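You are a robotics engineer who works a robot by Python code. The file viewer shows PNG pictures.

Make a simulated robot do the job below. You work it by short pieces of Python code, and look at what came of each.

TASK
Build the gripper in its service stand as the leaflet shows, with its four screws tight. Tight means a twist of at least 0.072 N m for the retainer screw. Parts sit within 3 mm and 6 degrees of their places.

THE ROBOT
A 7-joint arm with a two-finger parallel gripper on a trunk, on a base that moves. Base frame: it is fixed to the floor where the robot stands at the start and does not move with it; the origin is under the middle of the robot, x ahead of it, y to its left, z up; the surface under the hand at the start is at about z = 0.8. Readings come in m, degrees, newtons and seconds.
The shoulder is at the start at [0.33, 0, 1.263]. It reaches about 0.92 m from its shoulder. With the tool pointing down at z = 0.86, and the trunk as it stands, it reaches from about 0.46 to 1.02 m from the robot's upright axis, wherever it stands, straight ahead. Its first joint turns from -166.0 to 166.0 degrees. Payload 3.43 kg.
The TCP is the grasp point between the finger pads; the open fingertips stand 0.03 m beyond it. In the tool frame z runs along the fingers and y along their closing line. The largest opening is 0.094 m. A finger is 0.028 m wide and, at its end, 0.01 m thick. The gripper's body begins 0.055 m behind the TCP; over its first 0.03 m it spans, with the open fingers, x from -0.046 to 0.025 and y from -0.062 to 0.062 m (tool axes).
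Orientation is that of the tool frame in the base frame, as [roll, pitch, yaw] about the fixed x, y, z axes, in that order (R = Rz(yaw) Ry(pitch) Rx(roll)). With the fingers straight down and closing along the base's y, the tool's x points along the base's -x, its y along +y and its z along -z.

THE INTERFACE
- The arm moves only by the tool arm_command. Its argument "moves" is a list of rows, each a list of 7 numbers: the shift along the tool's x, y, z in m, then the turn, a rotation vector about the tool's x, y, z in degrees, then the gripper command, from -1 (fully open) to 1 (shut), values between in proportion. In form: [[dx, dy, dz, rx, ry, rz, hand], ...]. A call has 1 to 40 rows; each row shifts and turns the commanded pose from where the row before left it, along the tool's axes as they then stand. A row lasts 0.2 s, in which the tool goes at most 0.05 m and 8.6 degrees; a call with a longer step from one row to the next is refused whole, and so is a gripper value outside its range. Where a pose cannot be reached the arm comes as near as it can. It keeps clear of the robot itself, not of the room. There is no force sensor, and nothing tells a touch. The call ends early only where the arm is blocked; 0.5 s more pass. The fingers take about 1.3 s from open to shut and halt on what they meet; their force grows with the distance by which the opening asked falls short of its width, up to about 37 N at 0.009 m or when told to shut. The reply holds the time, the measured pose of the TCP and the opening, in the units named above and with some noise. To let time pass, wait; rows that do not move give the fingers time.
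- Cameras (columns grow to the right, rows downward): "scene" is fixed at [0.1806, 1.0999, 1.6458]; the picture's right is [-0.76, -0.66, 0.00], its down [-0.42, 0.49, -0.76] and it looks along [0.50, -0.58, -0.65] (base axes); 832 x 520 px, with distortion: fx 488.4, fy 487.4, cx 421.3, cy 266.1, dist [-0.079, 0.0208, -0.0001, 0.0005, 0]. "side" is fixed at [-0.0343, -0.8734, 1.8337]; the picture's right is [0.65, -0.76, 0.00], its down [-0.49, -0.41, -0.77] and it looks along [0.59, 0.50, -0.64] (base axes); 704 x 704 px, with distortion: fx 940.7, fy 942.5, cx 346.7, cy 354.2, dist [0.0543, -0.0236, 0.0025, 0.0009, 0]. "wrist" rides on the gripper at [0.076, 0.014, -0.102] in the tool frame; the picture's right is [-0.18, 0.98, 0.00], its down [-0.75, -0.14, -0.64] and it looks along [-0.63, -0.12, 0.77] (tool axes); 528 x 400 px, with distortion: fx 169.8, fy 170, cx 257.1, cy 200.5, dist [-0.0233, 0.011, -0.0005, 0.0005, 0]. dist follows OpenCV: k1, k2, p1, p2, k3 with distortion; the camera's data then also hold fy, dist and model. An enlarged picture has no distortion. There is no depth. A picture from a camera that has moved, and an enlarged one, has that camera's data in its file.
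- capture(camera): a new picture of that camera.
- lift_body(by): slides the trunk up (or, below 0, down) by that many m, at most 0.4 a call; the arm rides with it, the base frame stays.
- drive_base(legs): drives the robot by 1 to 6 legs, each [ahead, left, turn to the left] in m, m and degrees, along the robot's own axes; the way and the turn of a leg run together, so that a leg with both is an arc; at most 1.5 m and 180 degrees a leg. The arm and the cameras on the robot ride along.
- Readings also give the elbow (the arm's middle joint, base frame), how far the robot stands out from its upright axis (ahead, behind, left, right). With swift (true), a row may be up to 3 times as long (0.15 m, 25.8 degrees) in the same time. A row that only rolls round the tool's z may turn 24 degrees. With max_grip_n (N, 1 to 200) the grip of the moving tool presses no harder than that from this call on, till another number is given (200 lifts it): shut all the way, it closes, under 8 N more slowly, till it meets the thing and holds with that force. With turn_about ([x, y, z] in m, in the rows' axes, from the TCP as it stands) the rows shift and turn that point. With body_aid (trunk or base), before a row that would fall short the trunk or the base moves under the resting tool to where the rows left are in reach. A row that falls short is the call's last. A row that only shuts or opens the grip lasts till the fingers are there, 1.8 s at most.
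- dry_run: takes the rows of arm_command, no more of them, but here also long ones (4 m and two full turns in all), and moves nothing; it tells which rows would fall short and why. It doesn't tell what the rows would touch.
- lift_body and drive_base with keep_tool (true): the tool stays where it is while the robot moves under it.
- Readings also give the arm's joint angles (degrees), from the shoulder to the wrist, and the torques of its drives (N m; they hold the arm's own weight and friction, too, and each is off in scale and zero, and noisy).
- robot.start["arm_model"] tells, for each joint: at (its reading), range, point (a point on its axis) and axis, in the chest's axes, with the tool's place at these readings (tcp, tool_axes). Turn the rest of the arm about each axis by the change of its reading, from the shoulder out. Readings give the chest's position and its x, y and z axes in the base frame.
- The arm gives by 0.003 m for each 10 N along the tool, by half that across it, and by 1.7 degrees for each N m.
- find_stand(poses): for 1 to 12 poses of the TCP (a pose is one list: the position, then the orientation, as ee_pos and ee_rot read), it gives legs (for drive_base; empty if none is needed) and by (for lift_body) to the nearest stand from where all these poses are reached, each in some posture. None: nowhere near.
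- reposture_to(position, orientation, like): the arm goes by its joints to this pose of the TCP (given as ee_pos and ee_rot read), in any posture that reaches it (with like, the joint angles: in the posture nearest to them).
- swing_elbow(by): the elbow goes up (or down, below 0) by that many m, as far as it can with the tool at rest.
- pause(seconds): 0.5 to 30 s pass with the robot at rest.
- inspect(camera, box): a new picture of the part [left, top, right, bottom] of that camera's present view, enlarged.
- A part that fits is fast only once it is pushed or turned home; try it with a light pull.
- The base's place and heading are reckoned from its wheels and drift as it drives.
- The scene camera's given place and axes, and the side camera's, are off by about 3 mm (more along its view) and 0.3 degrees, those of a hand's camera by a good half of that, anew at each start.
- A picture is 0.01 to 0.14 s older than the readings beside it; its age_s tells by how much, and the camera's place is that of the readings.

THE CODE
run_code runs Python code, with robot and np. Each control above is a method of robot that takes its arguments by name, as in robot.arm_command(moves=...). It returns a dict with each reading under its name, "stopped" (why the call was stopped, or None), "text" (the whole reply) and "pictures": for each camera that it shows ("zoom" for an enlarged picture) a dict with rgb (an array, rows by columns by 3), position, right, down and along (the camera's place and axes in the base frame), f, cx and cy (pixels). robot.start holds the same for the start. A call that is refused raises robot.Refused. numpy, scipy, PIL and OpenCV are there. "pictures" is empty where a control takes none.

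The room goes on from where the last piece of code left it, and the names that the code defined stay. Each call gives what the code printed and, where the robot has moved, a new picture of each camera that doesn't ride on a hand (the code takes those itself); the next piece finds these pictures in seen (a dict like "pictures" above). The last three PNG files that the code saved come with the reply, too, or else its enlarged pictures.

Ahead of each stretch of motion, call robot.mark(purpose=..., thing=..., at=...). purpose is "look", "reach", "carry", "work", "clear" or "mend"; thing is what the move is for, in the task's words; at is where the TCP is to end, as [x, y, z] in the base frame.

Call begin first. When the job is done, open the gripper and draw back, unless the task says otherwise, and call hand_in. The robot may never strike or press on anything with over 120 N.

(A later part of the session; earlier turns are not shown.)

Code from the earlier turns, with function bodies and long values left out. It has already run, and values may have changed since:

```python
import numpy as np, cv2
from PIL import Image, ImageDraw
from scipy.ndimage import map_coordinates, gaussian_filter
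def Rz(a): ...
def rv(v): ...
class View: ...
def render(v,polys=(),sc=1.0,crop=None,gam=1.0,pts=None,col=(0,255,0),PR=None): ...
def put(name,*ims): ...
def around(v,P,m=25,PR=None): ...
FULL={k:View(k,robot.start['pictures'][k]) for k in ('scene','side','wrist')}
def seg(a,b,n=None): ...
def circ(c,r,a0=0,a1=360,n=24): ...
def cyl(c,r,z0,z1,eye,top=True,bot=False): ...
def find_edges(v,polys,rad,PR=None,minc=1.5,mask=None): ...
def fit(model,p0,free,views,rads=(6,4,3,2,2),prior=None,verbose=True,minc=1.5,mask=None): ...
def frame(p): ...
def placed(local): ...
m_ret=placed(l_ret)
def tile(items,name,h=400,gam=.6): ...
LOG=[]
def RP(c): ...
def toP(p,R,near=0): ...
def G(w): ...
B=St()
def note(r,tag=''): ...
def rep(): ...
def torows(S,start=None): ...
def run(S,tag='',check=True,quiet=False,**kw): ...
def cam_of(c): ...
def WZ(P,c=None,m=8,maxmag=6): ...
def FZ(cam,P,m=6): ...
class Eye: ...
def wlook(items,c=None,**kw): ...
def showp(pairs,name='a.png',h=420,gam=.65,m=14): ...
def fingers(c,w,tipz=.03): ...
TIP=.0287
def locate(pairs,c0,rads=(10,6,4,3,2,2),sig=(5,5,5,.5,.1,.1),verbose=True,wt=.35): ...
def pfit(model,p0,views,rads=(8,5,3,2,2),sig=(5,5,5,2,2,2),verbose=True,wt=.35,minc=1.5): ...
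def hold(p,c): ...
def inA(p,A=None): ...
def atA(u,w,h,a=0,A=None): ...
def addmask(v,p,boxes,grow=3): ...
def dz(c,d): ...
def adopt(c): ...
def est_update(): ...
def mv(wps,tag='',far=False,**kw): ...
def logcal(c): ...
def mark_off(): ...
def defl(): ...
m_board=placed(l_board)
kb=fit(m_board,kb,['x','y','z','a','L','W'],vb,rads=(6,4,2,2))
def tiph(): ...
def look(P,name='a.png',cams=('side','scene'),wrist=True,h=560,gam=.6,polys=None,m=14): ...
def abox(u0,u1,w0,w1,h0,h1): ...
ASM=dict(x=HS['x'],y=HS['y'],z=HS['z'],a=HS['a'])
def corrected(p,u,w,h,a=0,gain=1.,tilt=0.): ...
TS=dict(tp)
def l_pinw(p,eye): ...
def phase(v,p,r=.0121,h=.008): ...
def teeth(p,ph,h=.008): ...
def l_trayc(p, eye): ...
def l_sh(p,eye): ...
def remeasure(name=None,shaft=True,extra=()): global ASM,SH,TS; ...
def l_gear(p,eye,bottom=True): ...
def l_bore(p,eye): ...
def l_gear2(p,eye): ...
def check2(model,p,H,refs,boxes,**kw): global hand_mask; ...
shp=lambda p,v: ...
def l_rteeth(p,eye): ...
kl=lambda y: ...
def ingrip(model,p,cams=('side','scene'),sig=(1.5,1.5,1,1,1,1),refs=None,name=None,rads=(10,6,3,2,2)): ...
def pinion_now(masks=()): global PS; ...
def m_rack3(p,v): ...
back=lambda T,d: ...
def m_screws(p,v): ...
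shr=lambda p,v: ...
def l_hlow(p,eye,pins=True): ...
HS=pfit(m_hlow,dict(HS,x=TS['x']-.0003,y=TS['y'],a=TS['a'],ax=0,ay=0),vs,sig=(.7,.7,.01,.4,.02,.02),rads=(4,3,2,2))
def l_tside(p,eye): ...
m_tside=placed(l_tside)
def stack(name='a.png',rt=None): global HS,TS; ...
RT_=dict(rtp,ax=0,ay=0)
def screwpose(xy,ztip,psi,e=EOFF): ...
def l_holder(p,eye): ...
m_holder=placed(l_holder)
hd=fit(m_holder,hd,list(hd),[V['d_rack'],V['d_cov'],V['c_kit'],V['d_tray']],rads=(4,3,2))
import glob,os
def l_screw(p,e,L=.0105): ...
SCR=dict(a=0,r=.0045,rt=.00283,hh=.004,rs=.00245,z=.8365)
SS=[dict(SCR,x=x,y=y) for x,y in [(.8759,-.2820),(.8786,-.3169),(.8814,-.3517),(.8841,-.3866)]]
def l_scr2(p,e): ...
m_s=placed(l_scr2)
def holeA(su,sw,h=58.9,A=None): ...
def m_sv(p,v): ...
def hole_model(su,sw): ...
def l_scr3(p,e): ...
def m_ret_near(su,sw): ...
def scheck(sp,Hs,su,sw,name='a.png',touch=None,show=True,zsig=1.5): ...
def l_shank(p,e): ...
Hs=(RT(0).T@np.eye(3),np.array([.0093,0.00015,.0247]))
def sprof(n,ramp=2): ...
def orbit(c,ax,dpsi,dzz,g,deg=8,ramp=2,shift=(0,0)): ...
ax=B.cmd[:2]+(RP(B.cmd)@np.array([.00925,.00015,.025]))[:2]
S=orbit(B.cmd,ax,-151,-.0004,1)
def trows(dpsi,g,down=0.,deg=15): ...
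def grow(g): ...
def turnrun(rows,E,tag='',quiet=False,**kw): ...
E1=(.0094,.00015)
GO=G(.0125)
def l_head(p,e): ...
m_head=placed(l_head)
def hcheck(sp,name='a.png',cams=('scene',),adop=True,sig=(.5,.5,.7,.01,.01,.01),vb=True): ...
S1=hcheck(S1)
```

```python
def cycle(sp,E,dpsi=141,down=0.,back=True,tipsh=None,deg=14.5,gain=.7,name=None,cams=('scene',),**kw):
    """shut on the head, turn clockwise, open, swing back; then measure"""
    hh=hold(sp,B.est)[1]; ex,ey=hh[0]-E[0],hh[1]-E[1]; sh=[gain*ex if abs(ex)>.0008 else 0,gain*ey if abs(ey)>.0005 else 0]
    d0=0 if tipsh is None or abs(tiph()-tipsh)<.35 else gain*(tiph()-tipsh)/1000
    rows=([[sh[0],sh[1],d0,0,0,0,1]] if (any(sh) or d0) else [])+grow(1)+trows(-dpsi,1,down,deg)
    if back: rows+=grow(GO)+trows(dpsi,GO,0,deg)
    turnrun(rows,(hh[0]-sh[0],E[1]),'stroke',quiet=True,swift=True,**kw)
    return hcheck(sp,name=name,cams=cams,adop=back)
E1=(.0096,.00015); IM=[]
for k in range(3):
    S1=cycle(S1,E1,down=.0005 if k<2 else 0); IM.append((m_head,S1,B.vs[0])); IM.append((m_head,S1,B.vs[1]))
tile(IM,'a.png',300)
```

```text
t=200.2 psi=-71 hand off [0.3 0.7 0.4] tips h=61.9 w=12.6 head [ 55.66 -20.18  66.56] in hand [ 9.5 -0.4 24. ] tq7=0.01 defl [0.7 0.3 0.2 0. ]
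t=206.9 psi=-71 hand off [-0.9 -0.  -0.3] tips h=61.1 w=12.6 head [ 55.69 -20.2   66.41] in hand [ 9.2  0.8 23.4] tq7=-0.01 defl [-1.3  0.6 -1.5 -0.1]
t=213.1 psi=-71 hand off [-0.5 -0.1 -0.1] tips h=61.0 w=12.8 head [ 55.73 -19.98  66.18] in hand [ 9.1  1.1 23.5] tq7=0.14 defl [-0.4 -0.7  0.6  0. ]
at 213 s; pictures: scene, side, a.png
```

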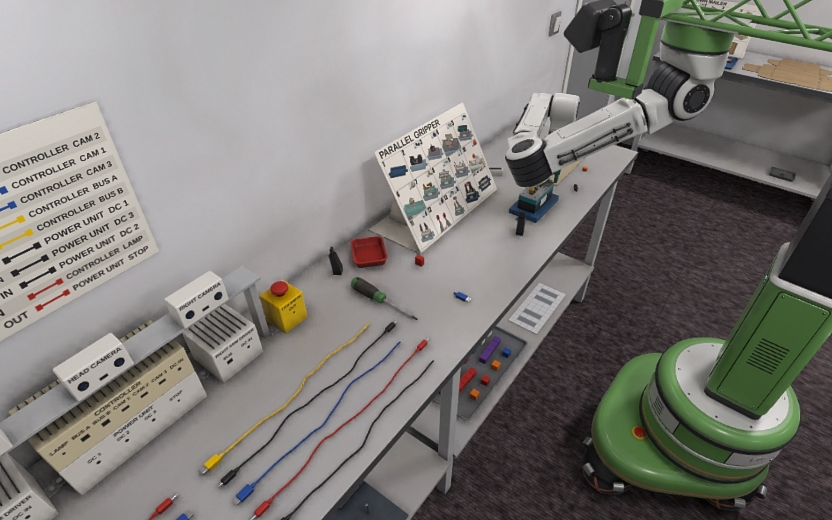

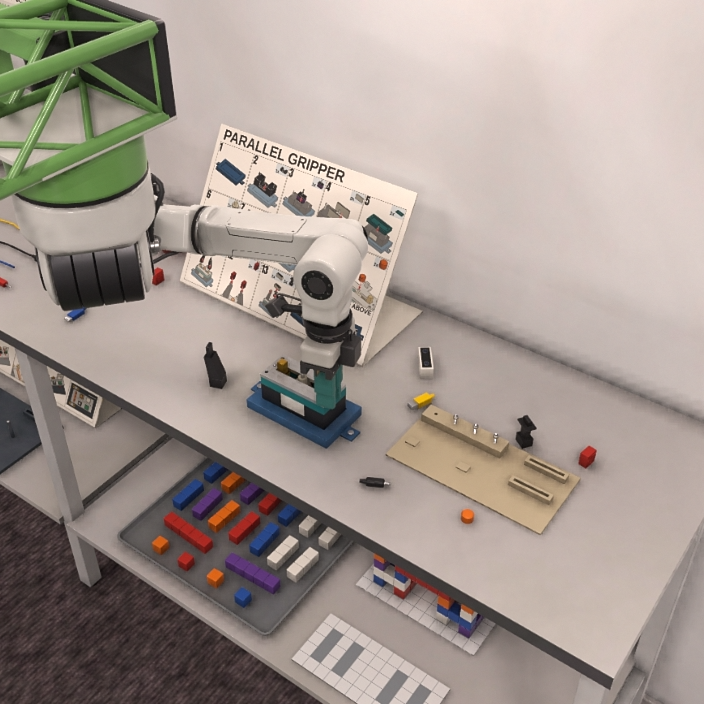

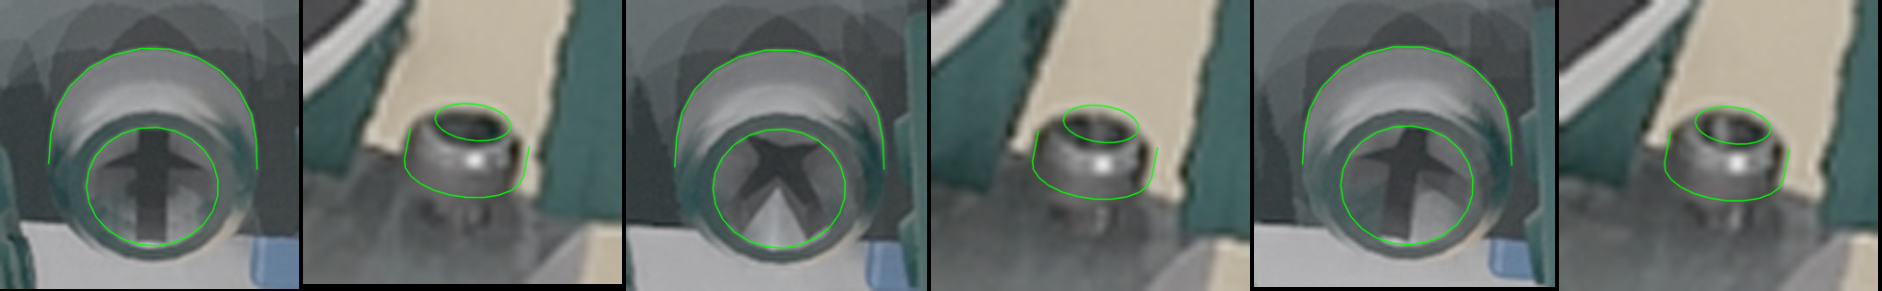

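```python
for k in range(3):
    vw,vc=IM[2*k][2],IM[2*k+1][2]; s=IM[2*k][1]
    s=dict(s,**dict(zip('xy',atA(55.6,-20.15,66)[1][:2])))
    a=fit(m_head,s,['z'],[vw],rads=(4,3,2),verbose=False); b=fit(m_head,s,['z'],[vc],rads=(3,2,2),verbose=False)
    c=fit(m_head,s,['x','y','z'],[vw,vc],rads=(3,2,2),verbose=False)
    print(inA(a)[:3],inA(b)[:3],inA(c)[:3])
# raw scene crops, same box
ims=[]
for k in range(3):
    vc=IM[2*k+1][2]; P=abox(48,64,-28,-12,58,68); ims.append(render(vc,[seg(atA(55.6,-20.15,h)[1]+[-.006,.003,0],atA(55.6,-20.15,h)[1]+[-.009,.0045,0]) for h in (58.9,62.9,66.9)],12,around(vc,P,2),.6))
put('a.png',*ims)
for l in LOG[-6:]: print(l['tag'],l['t'],l['tq'],l['w'])
```

```text
[ 55.6  -20.15  66.77] [ 55.6  -20.15  66.02] [ 55.9  -20.15  66.03]
[ 55.6  -20.15  66.66] [ 55.6  -20.15  65.69] [ 56.2  -20.2   65.42]
[ 55.6  -20.15  66.57] [ 55.6  -20.15  65.78] [ 55.96 -19.95  65.72]
screw1 in 186.3 [-0.77 17.49 -2.6   4.66 -0.93 -0.25  0.02] 0.0074
screw1 stroke 190.7 [-0.99 20.53 -2.48  2.49 -0.39 -0.22  0.09] 0.0074
screw1 back 194.0 [-0.58 18.01 -6.02  4.61 -1.17  0.26  0.14] 0.0127
stroke 200.2 [-0.45 17.43 -6.08  5.1  -1.18  0.3   0.01] 0.0126
stroke 206.9 [ 0.26 17.08 -5.58  4.97 -1.3   0.15 -0.01] 0.0126
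stroke 213.1 [ 0.   17.72 -5.41  5.9  -1.16  0.28  0.14] 0.0128
at 213 s; pictures: a.png
```

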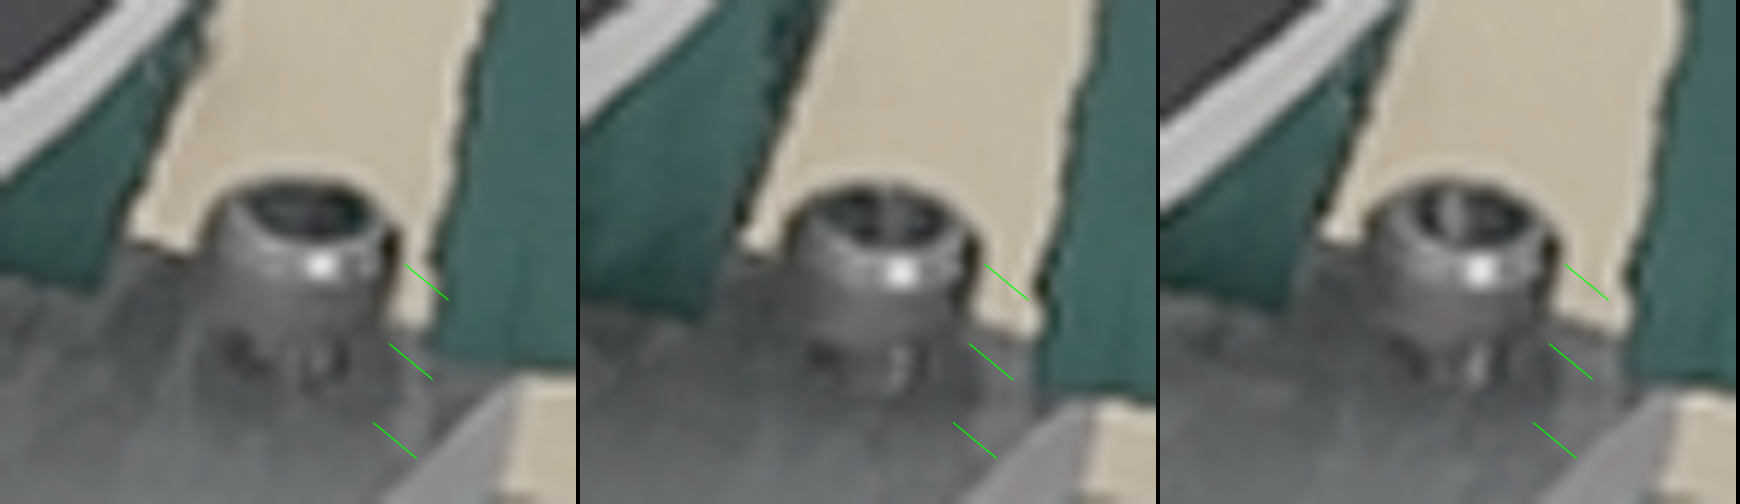

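```python
import json
fs=sorted(glob.glob('pics/*_zoom.json'),key=lambda f:int(os.path.basename(f).split('_')[0]))[-60:]
def loadz(f):
    j=json.load(open(f)); j['rgb']=np.asarray(Image.open(f[:-5]+'.png').convert('RGB')); return j
print(json.load(open(fs[-1])))
def glint(v,X):
    q=v.proj(X); g=gaussian_filter(v.rgb.astype(float).sum(2),.7); x0,y0=np.round(q).astype(int); r=4
    W=g[y0-r:y0+r+1,x0-r:x0+r+1]; iy,ix=np.unravel_index(W.argmax(),W.shape); iy+=y0-r; ix+=x0-r
    fx=.5*(g[iy,ix-1]-g[iy,ix+1])/(g[iy,ix-1]-2*g[iy,ix]+g[iy,ix+1]); fy=.5*(g[iy-1,ix]-g[iy+1,ix])/(g[iy-1,ix]-2*g[iy,ix]+g[iy+1,ix])
    s=v.f/np.linalg.norm(X-v.PR()[0])/1000
    return ((np.array([ix+fx,iy+fy])-q)/s).round(2),round(W.max())
X=atA(55.6-3,-20.15-2,65)[1]; ims=[]
for f in fs:
    j=loadz(f)
    if abs(j['position'][1]-1.0999)<.01 and j['f']>2500:
        v=View('scene',j); q=v.proj(X)
        if 20<q[0]<800 and 20<q[1]<500:
            print(f,glint(v,X)); ims.append(render(v,[],6,[q[0]-17,q[1]-14,q[0]+17,q[1]+20],.6))
put('a.png',*ims[-9:])
```

```text
{'position': [0.1806, 1.0999, 1.6458], 'right': [-0.755, -0.6558, 0.0], 'down': [-0.4233, 0.4873, -0.7638], 'along': [0.5009, -0.5766, -0.6454], 'f': 2829.7, 'cx': -345.8, 'cy': 762.9, 'age_s': 0.041}
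pics/703_zoom.json (array([ 0.54, -0.18]), 432)
pics/707_zoom.json (array([-2.38, -0.97]), 433)
pics/716_zoom.json (array([3.01, 0.44]), 432)
pics/725_zoom.json (array([ 0.64, -0.14]), 420)
pics/733_zoom.json (array([ 1.24, -0.19]), 536)
pics/741_zoom.json (array([   2.1 , -541.86]), 570)
pics/746_zoom.json (array([2.2 , 1.02]), 554)
pics/748_zoom.json (array([2.  , 3.41]), 589)
pics/755_zoom.json (array([ 1.05, -0.99]), 527)
pics/763_zoom.json (array([-0.48,  2.67]), 478)
pics/771_zoom.json (array([ 0.15, -0.78]), 432)
pics/773_zoom.json (array([ 0.19, -0.73]), 412)
pics/783_zoom.json (array([-0.02,  0.12]), 170)
pics/793_zoom.json (array([ 0.13, -0.66]), 446)
pics/796_zoom.json (array([ 0.15, -0.69]), 413)
pics/803_zoom.json (array([-0.15, -0.32]), 438)
pics/809_zoom.json (array([-0.14, -0.01]), 480)
pics/815_zoom.json (array([-0.17, -0.07]), 494)
at 213 s; pictures: a.png
```

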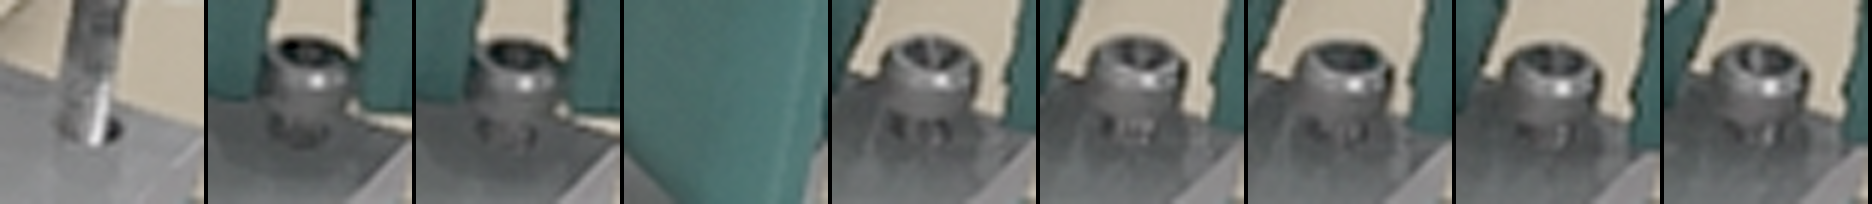

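```python
def patch(v,X,r=14,n=57):
    q=v.proj(X); s=v.f/np.linalg.norm(X-v.PR()[0])/1000; t=np.linspace(-r,r,n)*s
    return map_coordinates(v.rgb.astype(np.float32).mean(2),np.meshgrid(q[1]+t,q[0]+t,indexing='ij'),order=3).astype(np.float32),2*r/(n-1)
def shift(a,b,sc):
    W=np.eye(2,3,dtype=np.float32); _,W=cv2.findTransformECC(a,b,W,cv2.MOTION_TRANSLATION,(3,100,1e-5),None,1); return (W[:,2]*sc).round(2)
V={k:View('scene',loadz(f'pics/{k}_zoom.json')) for k in (771,793,803,809,815)}
for nm,X,r in [('near hole -u',atA(-56,-20,58.9)[1],12),('corner+u',atA(60,-28,50)[1],9),('housing +u',atA(60,-28,25)[1],10),('post',atA(-40,0,70)[1],12),('stand',atA(-80,-40,0)[1],14),('head',atA(55.6,-20.15,65.5)[1],4.5)]:
    a,sc=patch(V[793],X,r); print(nm,[tuple(shift(a,patch(V[k],X,r)[0],sc).tolist()) for k in V])
v=FZ('side',m_ret(RT_,FULL['side'])); v2=FZ('scene',m_ret(RT_,FULL['scene']))
q=pfit(m_ret,RT_,[v,v2],sig=(.7,.7,.01,.4,.02,.02),rads=(3,2,2)); print(inA(q),inA(RT_)); _=stack(None)
```

```text
near hole -u [(0.05000000074505806, 0.23000000417232513), (0.0, 0.0), (-0.1599999964237213, 0.15000000596046448), (-0.1599999964237213, 0.1599999964237213), (0.17000000178813934, -0.14000000059604645)]
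corner+u [(-0.15000000596046448, 0.28999999165534973), (0.0, -0.0), (-0.09000000357627869, 0.12999999523162842), (-0.029999999329447746, 0.2800000011920929), (-0.14000000059604645, 0.3400000035762787)]
housing +u [(-0.05999999865889549, 0.20999999344348907), (0.0, -0.0), (-0.07000000029802322, -0.029999999329447746), (-0.0, 0.009999999776482582), (-0.09000000357627869, -0.05999999865889549)]
post [(0.05000000074505806, 0.1899999976158142), (0.0, 0.0), (-0.3100000023841858, 0.699999988079071), (-0.11999999731779099, 0.1899999976158142), (0.0, 0.41999998688697815)]
stand [(0.17000000178813934, 0.5199999809265137), (-0.0, -0.0), (0.009999999776482582, 0.0), (0.009999999776482582, 0.0), (0.009999999776482582, -0.0)]
head [(0.0, -0.12999999523162842), (-0.0, -0.0), (-0.18000000715255737, 0.33000001311302185), (-0.17000000178813934, 0.6399999856948853), (-0.23999999463558197, 0.5299999713897705)]
part [  0.7594  -0.108    0.8667 -85.4799   0.0001   0.0001] minus start [ 0.05  0.02 -0.    0.15  0.    0.  ] sd [0.15 0.17 0.01 0.19 0.02 0.02] n [80, 173] med 0.35
[-0.36 -0.53 53.05  0.02  0.    0.  ] [-0.34 -0.58 53.05 -0.12  0.    0.  ]
housing [-0.66 -0.02 -0.    0.04 -0.   -0.  ] tray [-0.26  0.17 38.22 -0.03  0.03  0.03]
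at 213 s; pictures: 818_zoom.png, 819_zoom.png, 820_zoom.png
```

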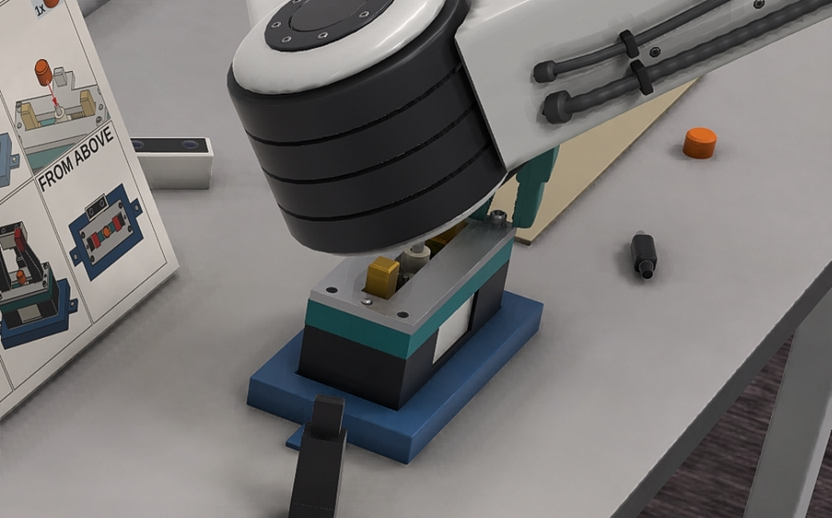

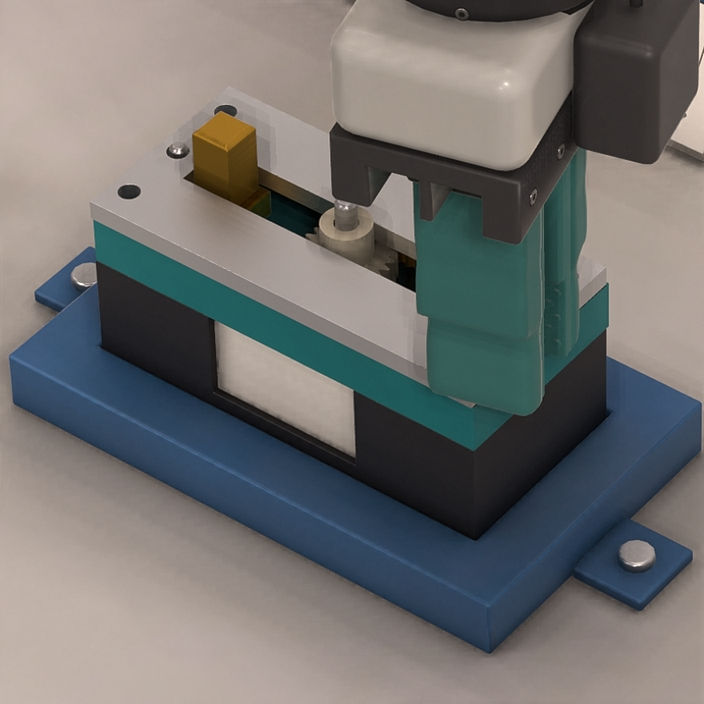

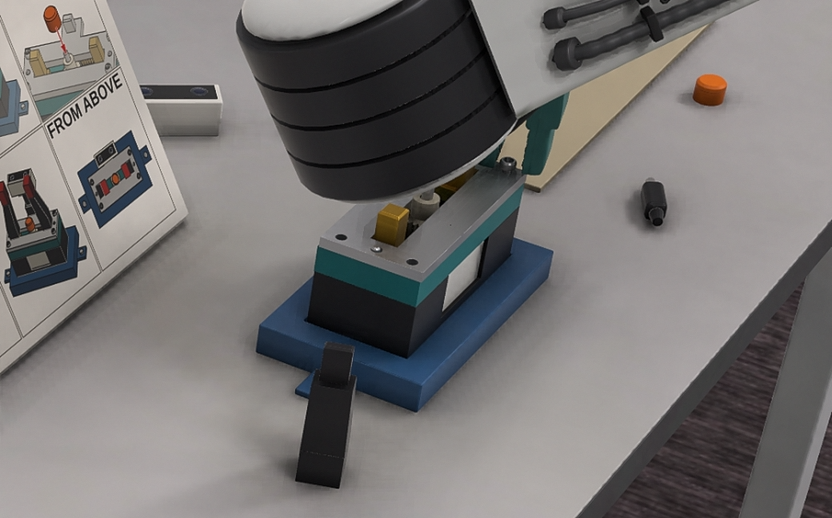

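```python
hh=hold(S1,B.est)[1]
turnrun([[0,.0006,0,0,0,0,1]]+grow(1)+[[0,0,-.001,0,0,0,1]]*2,E1,'pull test')
print('defl',defl().round(1))
X=atA(55.6,-20.15,65.5)[1]; v=FZ('scene',m_head(S1,FULL['scene']))
a,sc=patch(V[815],X,4.5); print('head moved',shift(a,patch(v,X,4.5)[0],sc))
q=hcheck(S1,adop=False,name='b.png')
P=abox(48,64,-28,-12,58,68); put('a.png',*[render(w,[],12,around(w,P,2),.6) for w in (V[815],v)])
```

```text
t=215.2 stop=None cmd=[  0.7469  -0.1742   0.9054 -70.8073   0.0053   0.019 ] read-cmd=[ 2.2 -3.1 -4. ]mm [-0.19 -0.16  0.14]deg w=8.2
   q=[-53.7, 64.4, 100.8, 124.4, -63.0, -96.0, 0.2] tq=[-0.04, 18.84, -7.41, 6.18, -1.7, 0.3, 0.09] elbow=[0.668, 0.1445, 1.0913] chest=[0.4475, -0.1056, 1.2558]
defl [ 0.9  1.  -2.  -0.  -0.1  0.2]
head moved [-0.62 -0.74]
t=215.2 psi=-71 hand off [-0.   0.5 -1.2] tips h=61.8 w=8.2 head [ 56.12 -20.03  66.39] in hand [ 8.3  0.2 24.1] tq7=0.09 defl [ 0.9  1.  -2.  -0. ]
at 215 s; pictures: scene, side, b.png, a.png
```

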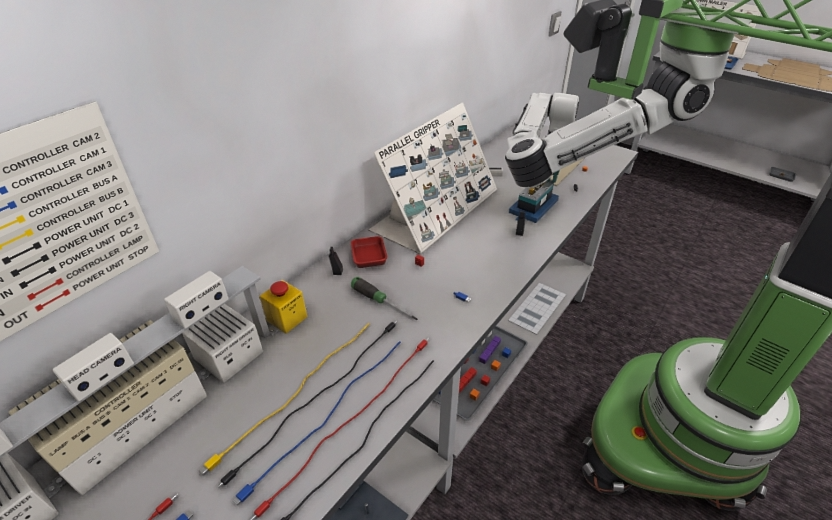

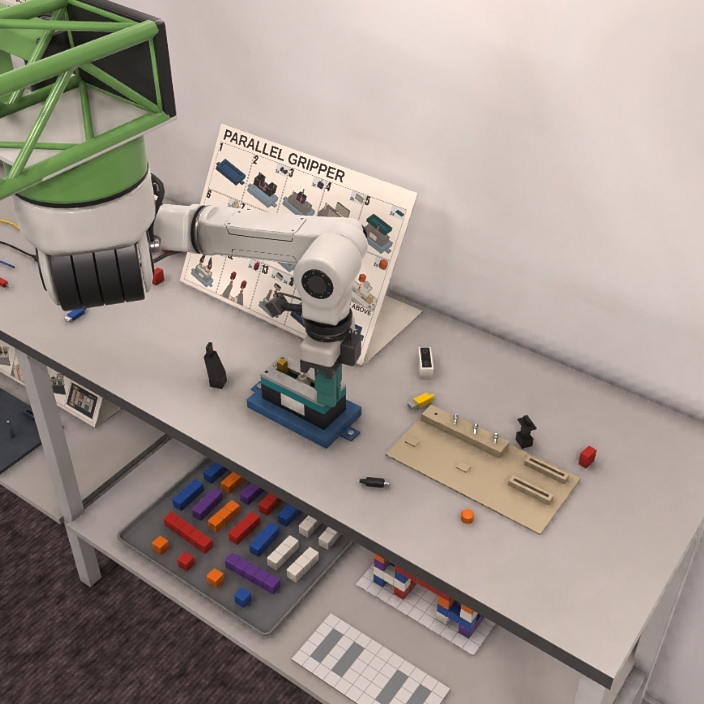

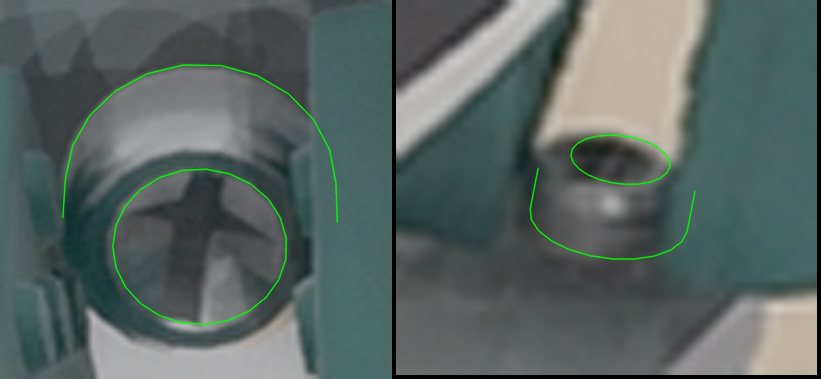

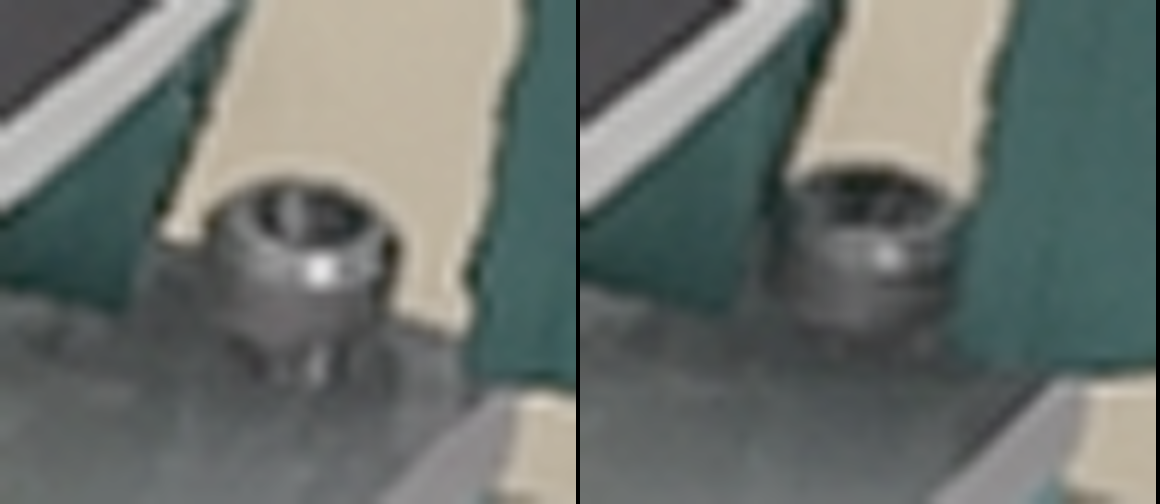

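```python
for nm,X,r in [('near hole -u',atA(-56,-20,58.9)[1],12),('corner+u',atA(60,-28,50)[1],7),('housing +u',atA(60,-28,25)[1],10),('housing foot',atA(60,-28,8)[1],8)]:
    a,sc=patch(V[815],X,r); print(nm,shift(a,patch(v,X,r)[0],sc))
vs=stack('a.png',RT_)
q=pfit(m_tside,TS,vs,sig=(.7,.7,1,.4,1,1),rads=(3,2,2)); print(inA(q))
```

```text
near hole -u [-0.21  0.08]
corner+u [-0.63 -0.28]
housing +u [-0.54 -0.22]
housing foot [-0.4   0.23]
housing [-0.56  0.2  -0.    0.17 -0.   -0.  ] tray [-0.51  0.47 38.22  0.17  0.03  0.03]
part [  0.7604  -0.1078   0.852  -85.2672   0.0188  -0.3249] minus start [ 0.04 -0.03  0.1   0.06 -0.01 -0.35] sd [0.23 0.26 0.35 0.21 0.73 0.4 ] n [34, 50] med 0.13
[-0.48  0.51 38.32  0.24  0.02 -0.32]
at 215 s; pictures: a.png
```

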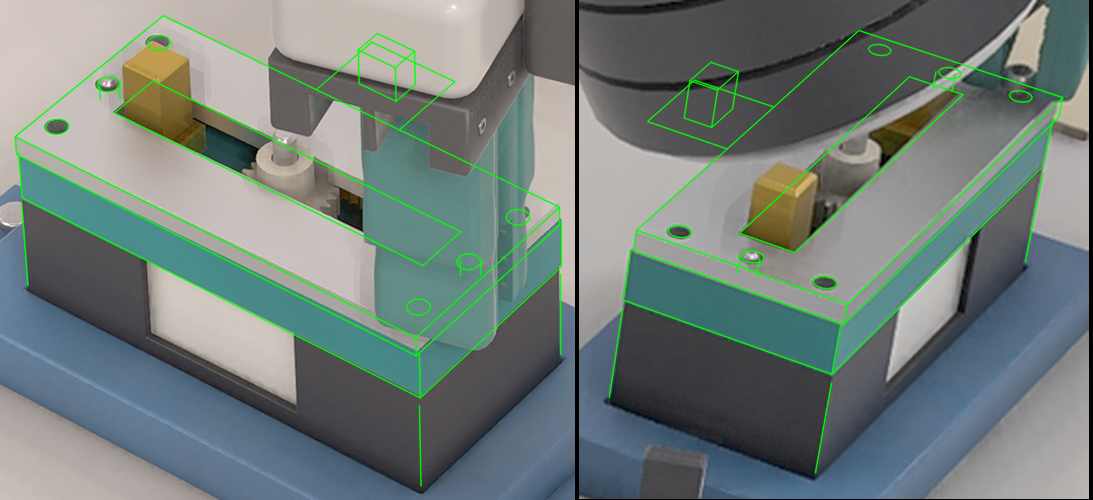

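```python
def cyc(sp,E,dpsi=141,press=.0008,rise=None,back=True,shut=True,tipsh=None,deg=14.5,gain=.6,name=None,cams=('scene',),**kw):
    """shut on the head, turn clockwise pressing lightly, open, swing back; then measure"""
    hh=hold(sp,B.est)[1]; ex,ey=hh[0]-E[0],hh[1]-E[1]; sh=[gain*ex if abs(ex)>.0008 else 0,gain*ey if abs(ey)>.0006 else 0]
    d0=0 if tipsh is None or abs(tiph()-tipsh)<.4 else gain*(tiph()-tipsh)/1000
    if not shut: sh=[0,0]; d0=0
    rise=press if rise is None else rise
    rows=(([[sh[0],sh[1],d0,0,0,0,1]] if (any(sh) or d0) else [])+grow(1)) if shut else []
    tr=[list(r) for r in trows(-dpsi,1,0,deg)]; tr[0][2]=press; tr[-1][2]=-rise; rows+=tr
    if back: rows+=grow(GO)+trows(dpsi,GO,0,deg)
    turnrun(rows,(hh[0]-sh[0],E[1]),'stroke',quiet=True,swift=True,**kw)
    return hcheck(sp,name=name,cams=cams,adop=back)
def track():
    v=B.vs[1]; o=[]
    for X,r in [(atA(55.6,-20.15,65.5)[1],4.5),(atA(60,-28,50)[1],7),(atA(60,-28,25)[1],10)]:
        a,sc=patch(V[793],X,r)
        try: o.append(shift(a,patch(v,X,r)[0],sc))
        except Exception: o.append(None)
    print('   scene shift head/corner/housing',*o, 'glint',glint(v,atA(55.6-3,-20.15-2,64)[1])[0])
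IM=[]
S1=cyc(S1,E1,press=.003,rise=.0008,shut=False); track(); IM+=[(m_head,S1,B.vs[0]),(m_head,S1,B.vs[1])]
for k in range(2):
    S1=cyc(S1,E1,tipsh=60.9); track(); IM+=[(m_head,S1,B.vs[0]),(m_head,S1,B.vs[1])]
tile(IM,'a.png',300)
```

```text
t=220.9 psi=-71 hand off [-0.3 -0.3  0.1] tips h=60.9 w=12.9 head [ 55.89 -19.72  66.11] in hand [ 9.1  1.  23.5] tq7=0.07 defl [ 0.3 -0.2  0.   0. ]
   scene shift head/corner/housing [-1.19  0.39] [-1.22 -0.24] [-1.05 -0.42] glint [-0.91 -1.24]
t=227.8 psi=-71 hand off [-0.   0.6  0.4] tips h=61.3 w=12.1 head [ 55.99 -19.99  66.16] in hand [ 8.4  0.1 23.8] tq7=0.11 defl [0.3 1.6 1.  0.1]
   scene shift head/corner/housing [-1.62  0.98] [-1.25 -0.36] [-1.29 -0.46] glint [-1.38 -0.54]
t=234.3 psi=-71 hand off [-0.1 -0.3  0.1] tips h=61.4 w=12.3 head [ 56.06 -19.76  66.52] in hand [ 9.2  0.5 23.6] tq7=0.11 defl [ 0.2 -1.1 -0.8 -0.2]
   scene shift head/corner/housing [-1.4   1.09] [-1.16 -0.36] [-1.15 -0.45] glint [-1.14 -0.47]
at 234 s; pictures: scene, side, a.png
```

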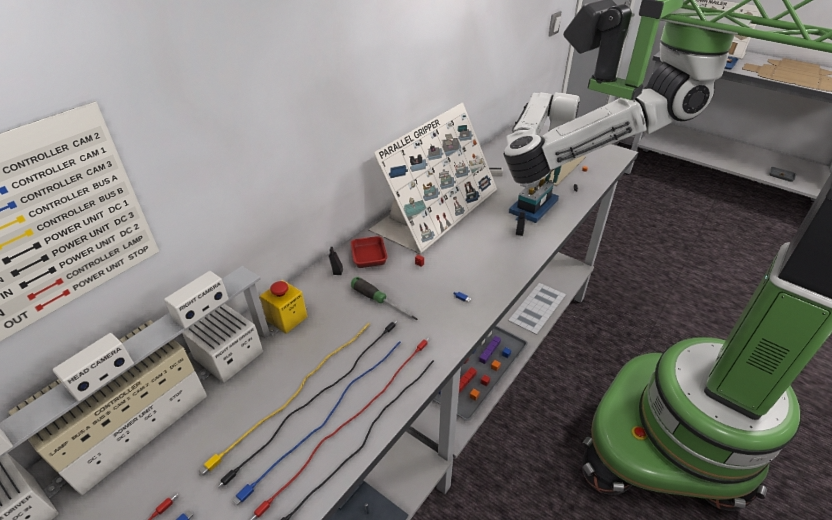

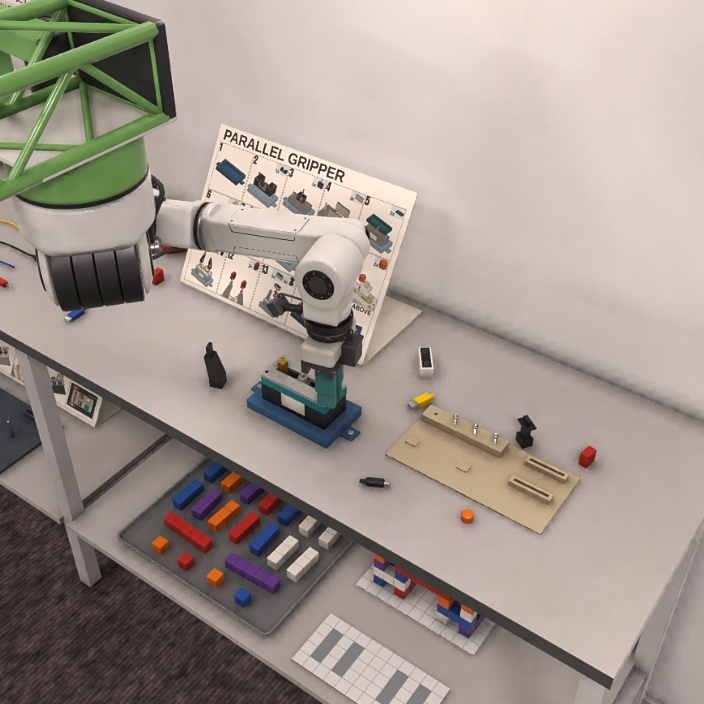

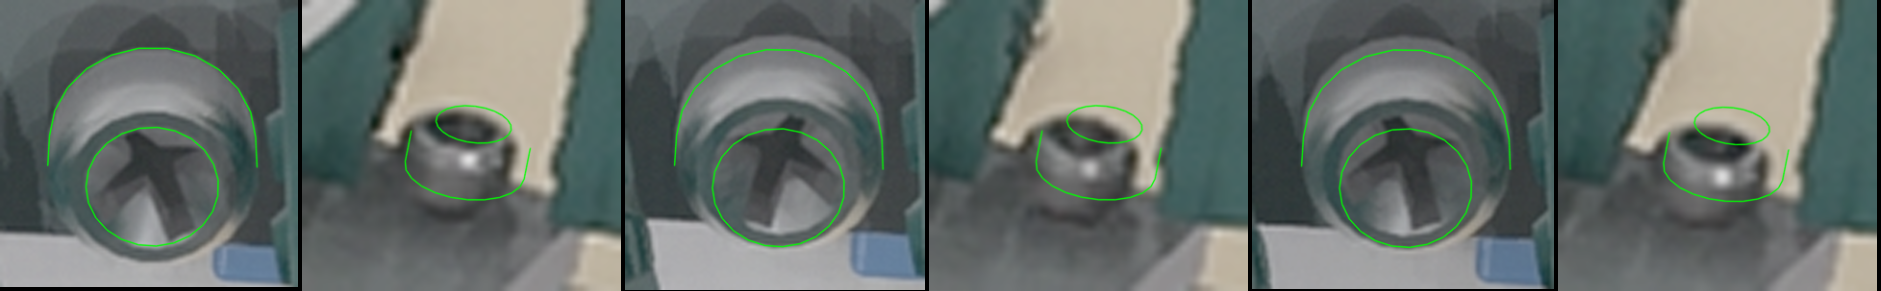

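```python
def restack():
    global RT_
    vs=[FZ(k,m_ret(RT_,FULL[k])) for k in('side','scene')]
    RT_=pfit(m_ret,RT_,vs,sig=(.8,.8,.01,.5,.02,.02),rads=(5,3,2,2),verbose=False); return inA(RT_)[[0,1,3]]
def holeR(su,sw,h): return atA(56*su,20*sw,h,0,dict(RT_,z=ASM['z'],ax=0,ay=0))[1]
def crossang(v,sp):
    """turn of the cross recess (0..90, world), from the dark slots"""
    R,t=frame(dict(sp,a=0)); th=np.radians(np.arange(0,360,3)); g=v.rgb.astype(float).mean(2); o=0
    for r in (.0017,.002,.0023):
        X=t+np.stack([r*np.cos(th),r*np.sin(th),0*th-(.00283-r)*.9],1); q=v.proj(X); s=map_coordinates(g,[q[:,1],q[:,0]],order=1)
        o=o+np.sum(-np.log(s+5)*np.exp(4j*th))
    return np.degrees(np.angle(o))/4%90
def hcheck(su,sw,h,name=None,adop=True,vb=True):
    """the hand and a screw's head (at height h), both against the retainer"""
    st_=restack(); d=defl(); c0=B.cmd+B.err; B.est=c0; prs=wlook([(m_ret,RT_)])
    sp=dict(SCR,**dict(zip('xyz',holeR(su,sw,h))),ax=0,ay=0)
    addmask(prs[0][0],sp,[(-.0045,.0045,-.0045,.0045,-.009,0)],4)
    c=locate(prs,c0,rads=(12,7,4,3,2),sig=(1.5,1.5,1.,.4,.15,.15),verbose=False); dev=(c-c0)[:3]*1000
    if adop: logcal(c); adopt(c); mark_off()
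    else: B.est=c
    P=m_head(sp,Eye(cam_of(c)[0])); v=WZ(P); v.m=None; best=None
    for dx in(-1,0,1):
        for dy in(-1,0,1):
            q=fit(m_head,dict(sp,x=sp['x']+dx*6e-4,y=sp['y']+dy*6e-4),['x','y'],[v],rads=(3,2),verbose=False)
            i,F,N,g=find_edges(v,m_head(q,v),1); sc=np.minimum(g,8).sum()
            if best is None or sc>best[0]: best=(sc,q)
    q=best[1]; q.pop('_pts'); off=(inA(q)-inA(sp))[:2]; B.cross=crossang(v,q); B.off_h=off
    if vb: print(f"t={B.r['time']} psi={c[3]:.0f} stack {st_} hand off {dev.round(1)} tips h={tiph():.1f} w={B.r['width']*1000:.1f} head h={h:.1f} off hole {off.round(2)} in hand {(hold(q,c)[1]*1000).round(1)} cross {B.cross:.0f} tq7={B.r['joint torques'][6]}")
    B.vs=[v]; B.prs=prs
    if name: tile([(m_head,q,v)],name,380)
    return q
S1=hcheck(1,-1,65.1,'a.png')
vs=look(abox(48,64,-28,-12,58,68),'b.png',polys=lambda v:m_head(S1,v))
```

```text
t=234.3 psi=-71 stack [-0.43  0.25  0.16] hand off [0.7 0.4 0. ] tips h=61.4 w=12.3 head h=65.1 off hole [0.26 0.49] in hand [ 9.1  0.4 25. ] cross 31 tq7=0.11
at 234 s; pictures: a.png, b.png
```

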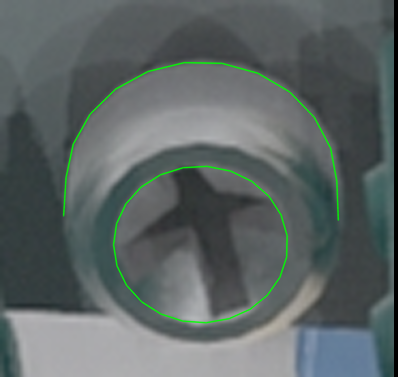

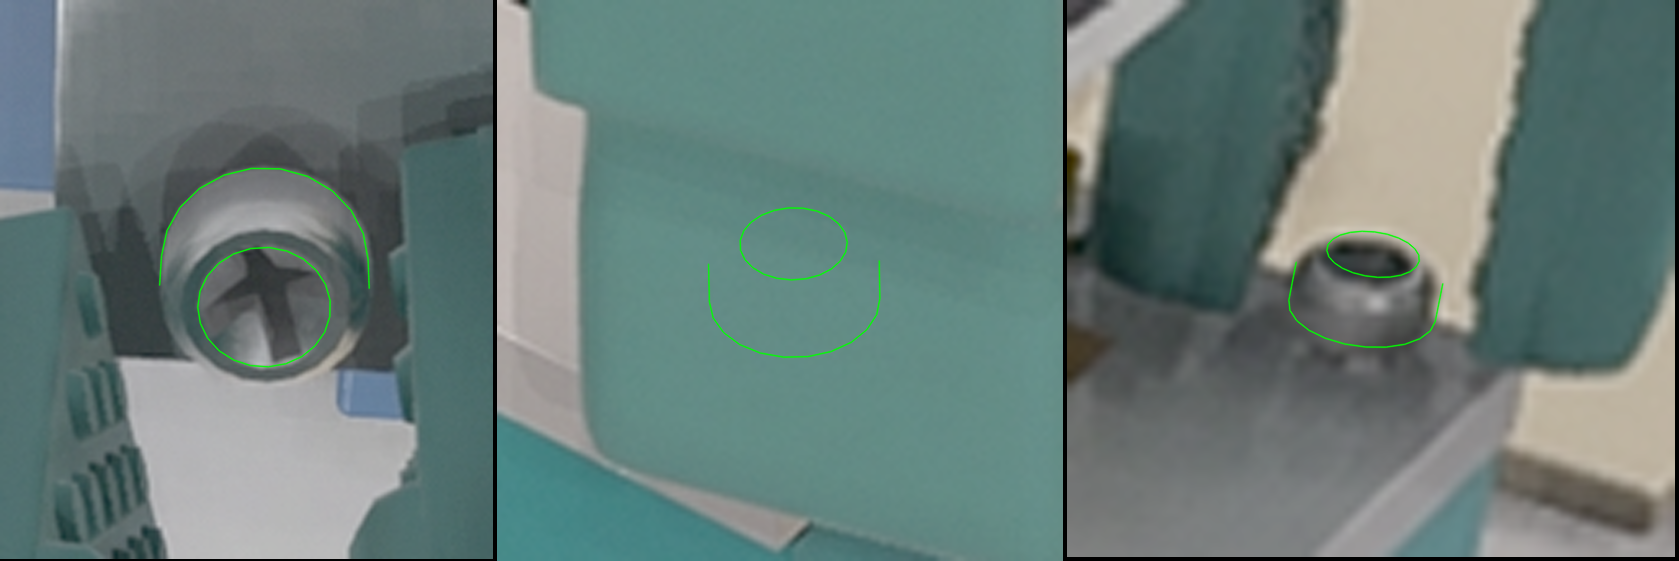

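```python
def holes_report():
    out={}
    for nm,p in (('ret',RT_),('tray',TS),('hous',HS)):
        out[nm]=np.array([inA(dict(zip('xyz',atA(56*su,20*sw,0,0,dict(p,ax=0,ay=0))[1]),a=0))[:2] for su,sw in((1,-1),(1,1),(-1,1),(-1,-1))])
    print('ret-hous',(out['ret']-out['hous']).round(2).tolist(),'\ntray-hous',(out['tray']-out['hous']).round(2).tolist())
for k in range(2): vs=stack('a.png',RT_); print(restack()); holes_report()
v=FZ('side',abox(-66,66,-30,30,20,60)); v2=FZ('scene',abox(-66,66,-30,30,20,60))
put('b.png',render(v,[],5,around(v,abox(-66,-50,-30,-20,30,60),10),.6),render(v2,[],7,around(v2,abox(-66,-60,-30,30,30,60),10),.6))
```

```text
housing [-0.6   0.67 -0.    0.22 -0.   -0.  ] tray [-0.31  1.2  38.22  0.22  0.03  0.03]
[-0.47  0.36  0.26]
ret-hous [[0.15, -0.28], [0.12, -0.28], [0.12, -0.36], [0.14, -0.36]] 
tray-hous [[0.29, 0.52], [0.29, 0.52], [0.29, 0.52], [0.28, 0.53]]
housing [-0.47  0.83  0.    0.27 -0.   -0.  ] tray [-0.23  1.24 38.22  0.24  0.03  0.02]
[-0.47  0.37  0.29]
ret-hous [[0.01, -0.44], [0.0, -0.44], [0.01, -0.48], [0.02, -0.48]] 
tray-hous [[0.23, 0.38], [0.25, 0.38], [0.25, 0.43], [0.23, 0.43]]
at 234 s; pictures: a.png, b.png
```

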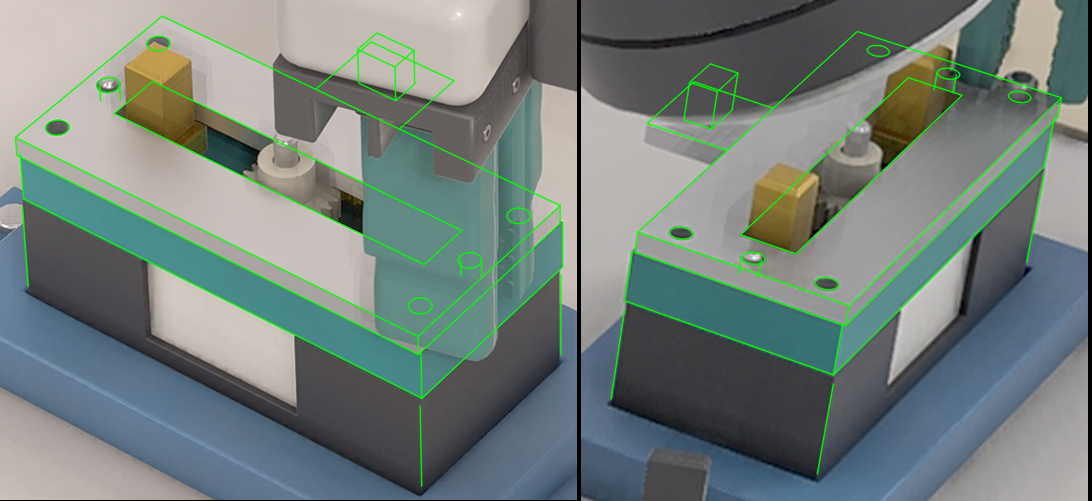

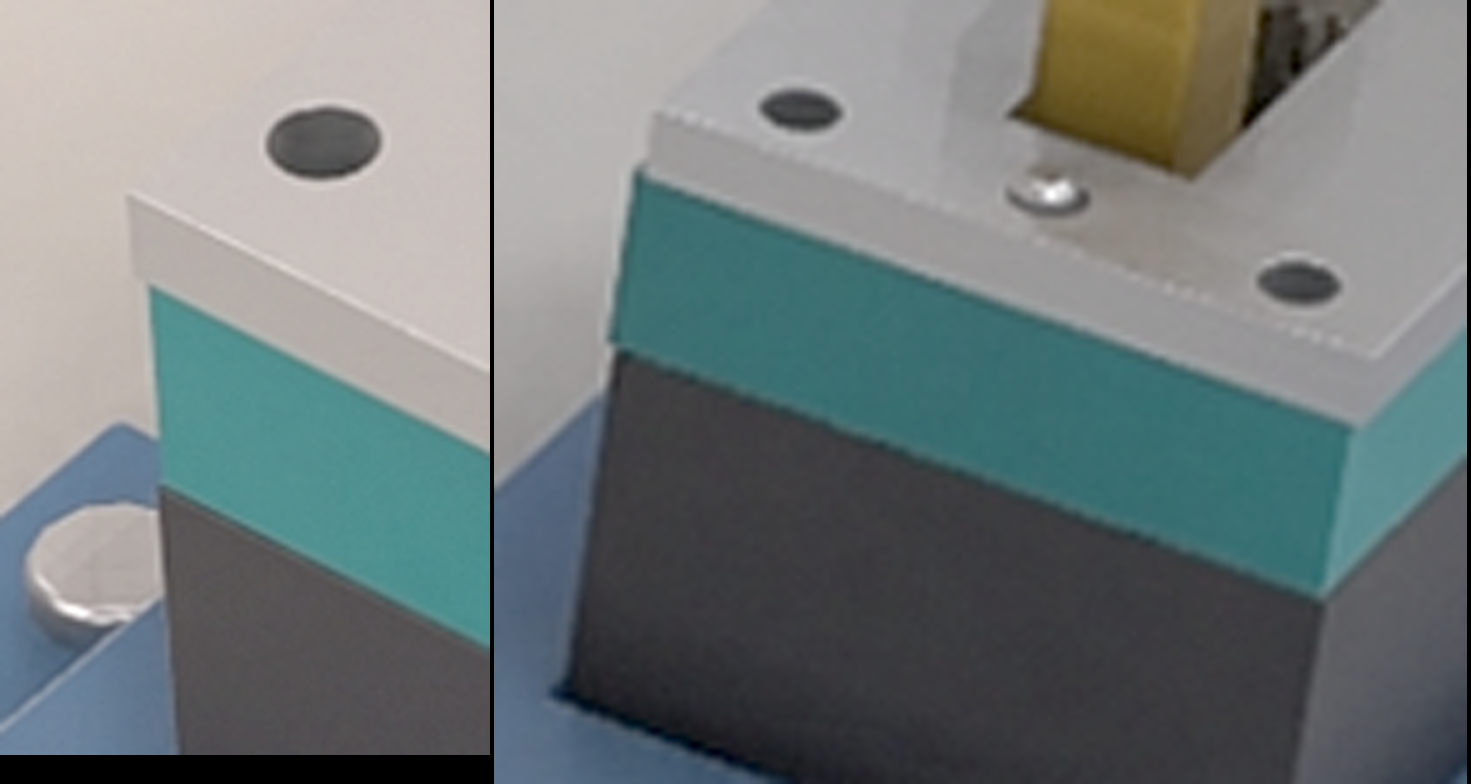

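```python
SP={(1,-1):65.0}
def to_screw(i,psi,e=.0093,lift=.018,g=.019):
    Tg=screwpose((SS[i]['x'],SS[i]['y']),.8320,psi,e); c0=B.est.copy()
    robot.mark(purpose='reach',thing='retainer screw',at=[float(x) for x in Tg[:3]])
    mid=c0+.55*(Tg-c0); mid[2]=c0[2]+lift+.002
    mv([(dz(c0,lift*.6),.008,B.g),(dz(c0,lift+.004),.014,B.g),(mid,.04,G(g),8),(dz(Tg,.034),.035,None,8),(dz(Tg,.013),.008)],'to screw',win=2)
    return Tg
def screw_loc(i,name='a.png'):
    its=[(m_holder,hd),(m_board,kb)]; prs=wlook(its); c=locate(prs,B.est,rads=(25,15,8,4,3,2),sig=(3,3,2,.5,.2,.2))
    B.est=c; p2=wlook([(m_s,dict(s,L=.0105)) for s in SS[i:]],m=14)
    c=locate(prs+p2,c,rads=(5,3,2),sig=(1,1,1,.3,.1,.1)); logcal(c); adopt(c); mark_off()
    showp(prs+p2[:1],name,380); print('screw in hand',(hold(SS[i],c)[1]*1000).round(2))
Tg=to_screw(1,15); screw_loc(1)
```

```text
t=238.9 stop=None cmd=[ 0.8876 -0.3145  0.8737 15.2041 -0.0634  0.0544] read-cmd=[-0.6 -6.1 -2. ]mm [-0.6 -0.1 -0.2]deg w=24.5
   q=[-21.8, 57.0, 80.2, 87.9, -56.3, -96.8, -74.8] tq=[-0.09, 23.36, -6.28, 5.8, -1.22, 0.49, 0.13] elbow=[0.7526, -0.0173, 1.061] chest=[0.4486, -0.1059, 1.2546]
tool [ 0.8879 -0.3148  0.8735 14.8892 -0.01    0.0061] minus start [ 0.32 -0.34 -0.16 -0.11 -0.01  0.01] sd [0.38 0.34 0.46 0.28 0.19 0.2 ] n [37, 23] med 0.24
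tool [ 0.8878 -0.3147  0.8734 14.9155 -0.0413  0.0071] minus start [-0.07  0.14 -0.11  0.03 -0.03  0.  ] sd [0.17 0.09 0.24 0.12 0.09 0.1 ] n [37, 23, 56, 64, 62] med 0.26
screw in hand [ 9.47  0.27 36.94]
at 239 s; pictures: scene, side, a.png
```

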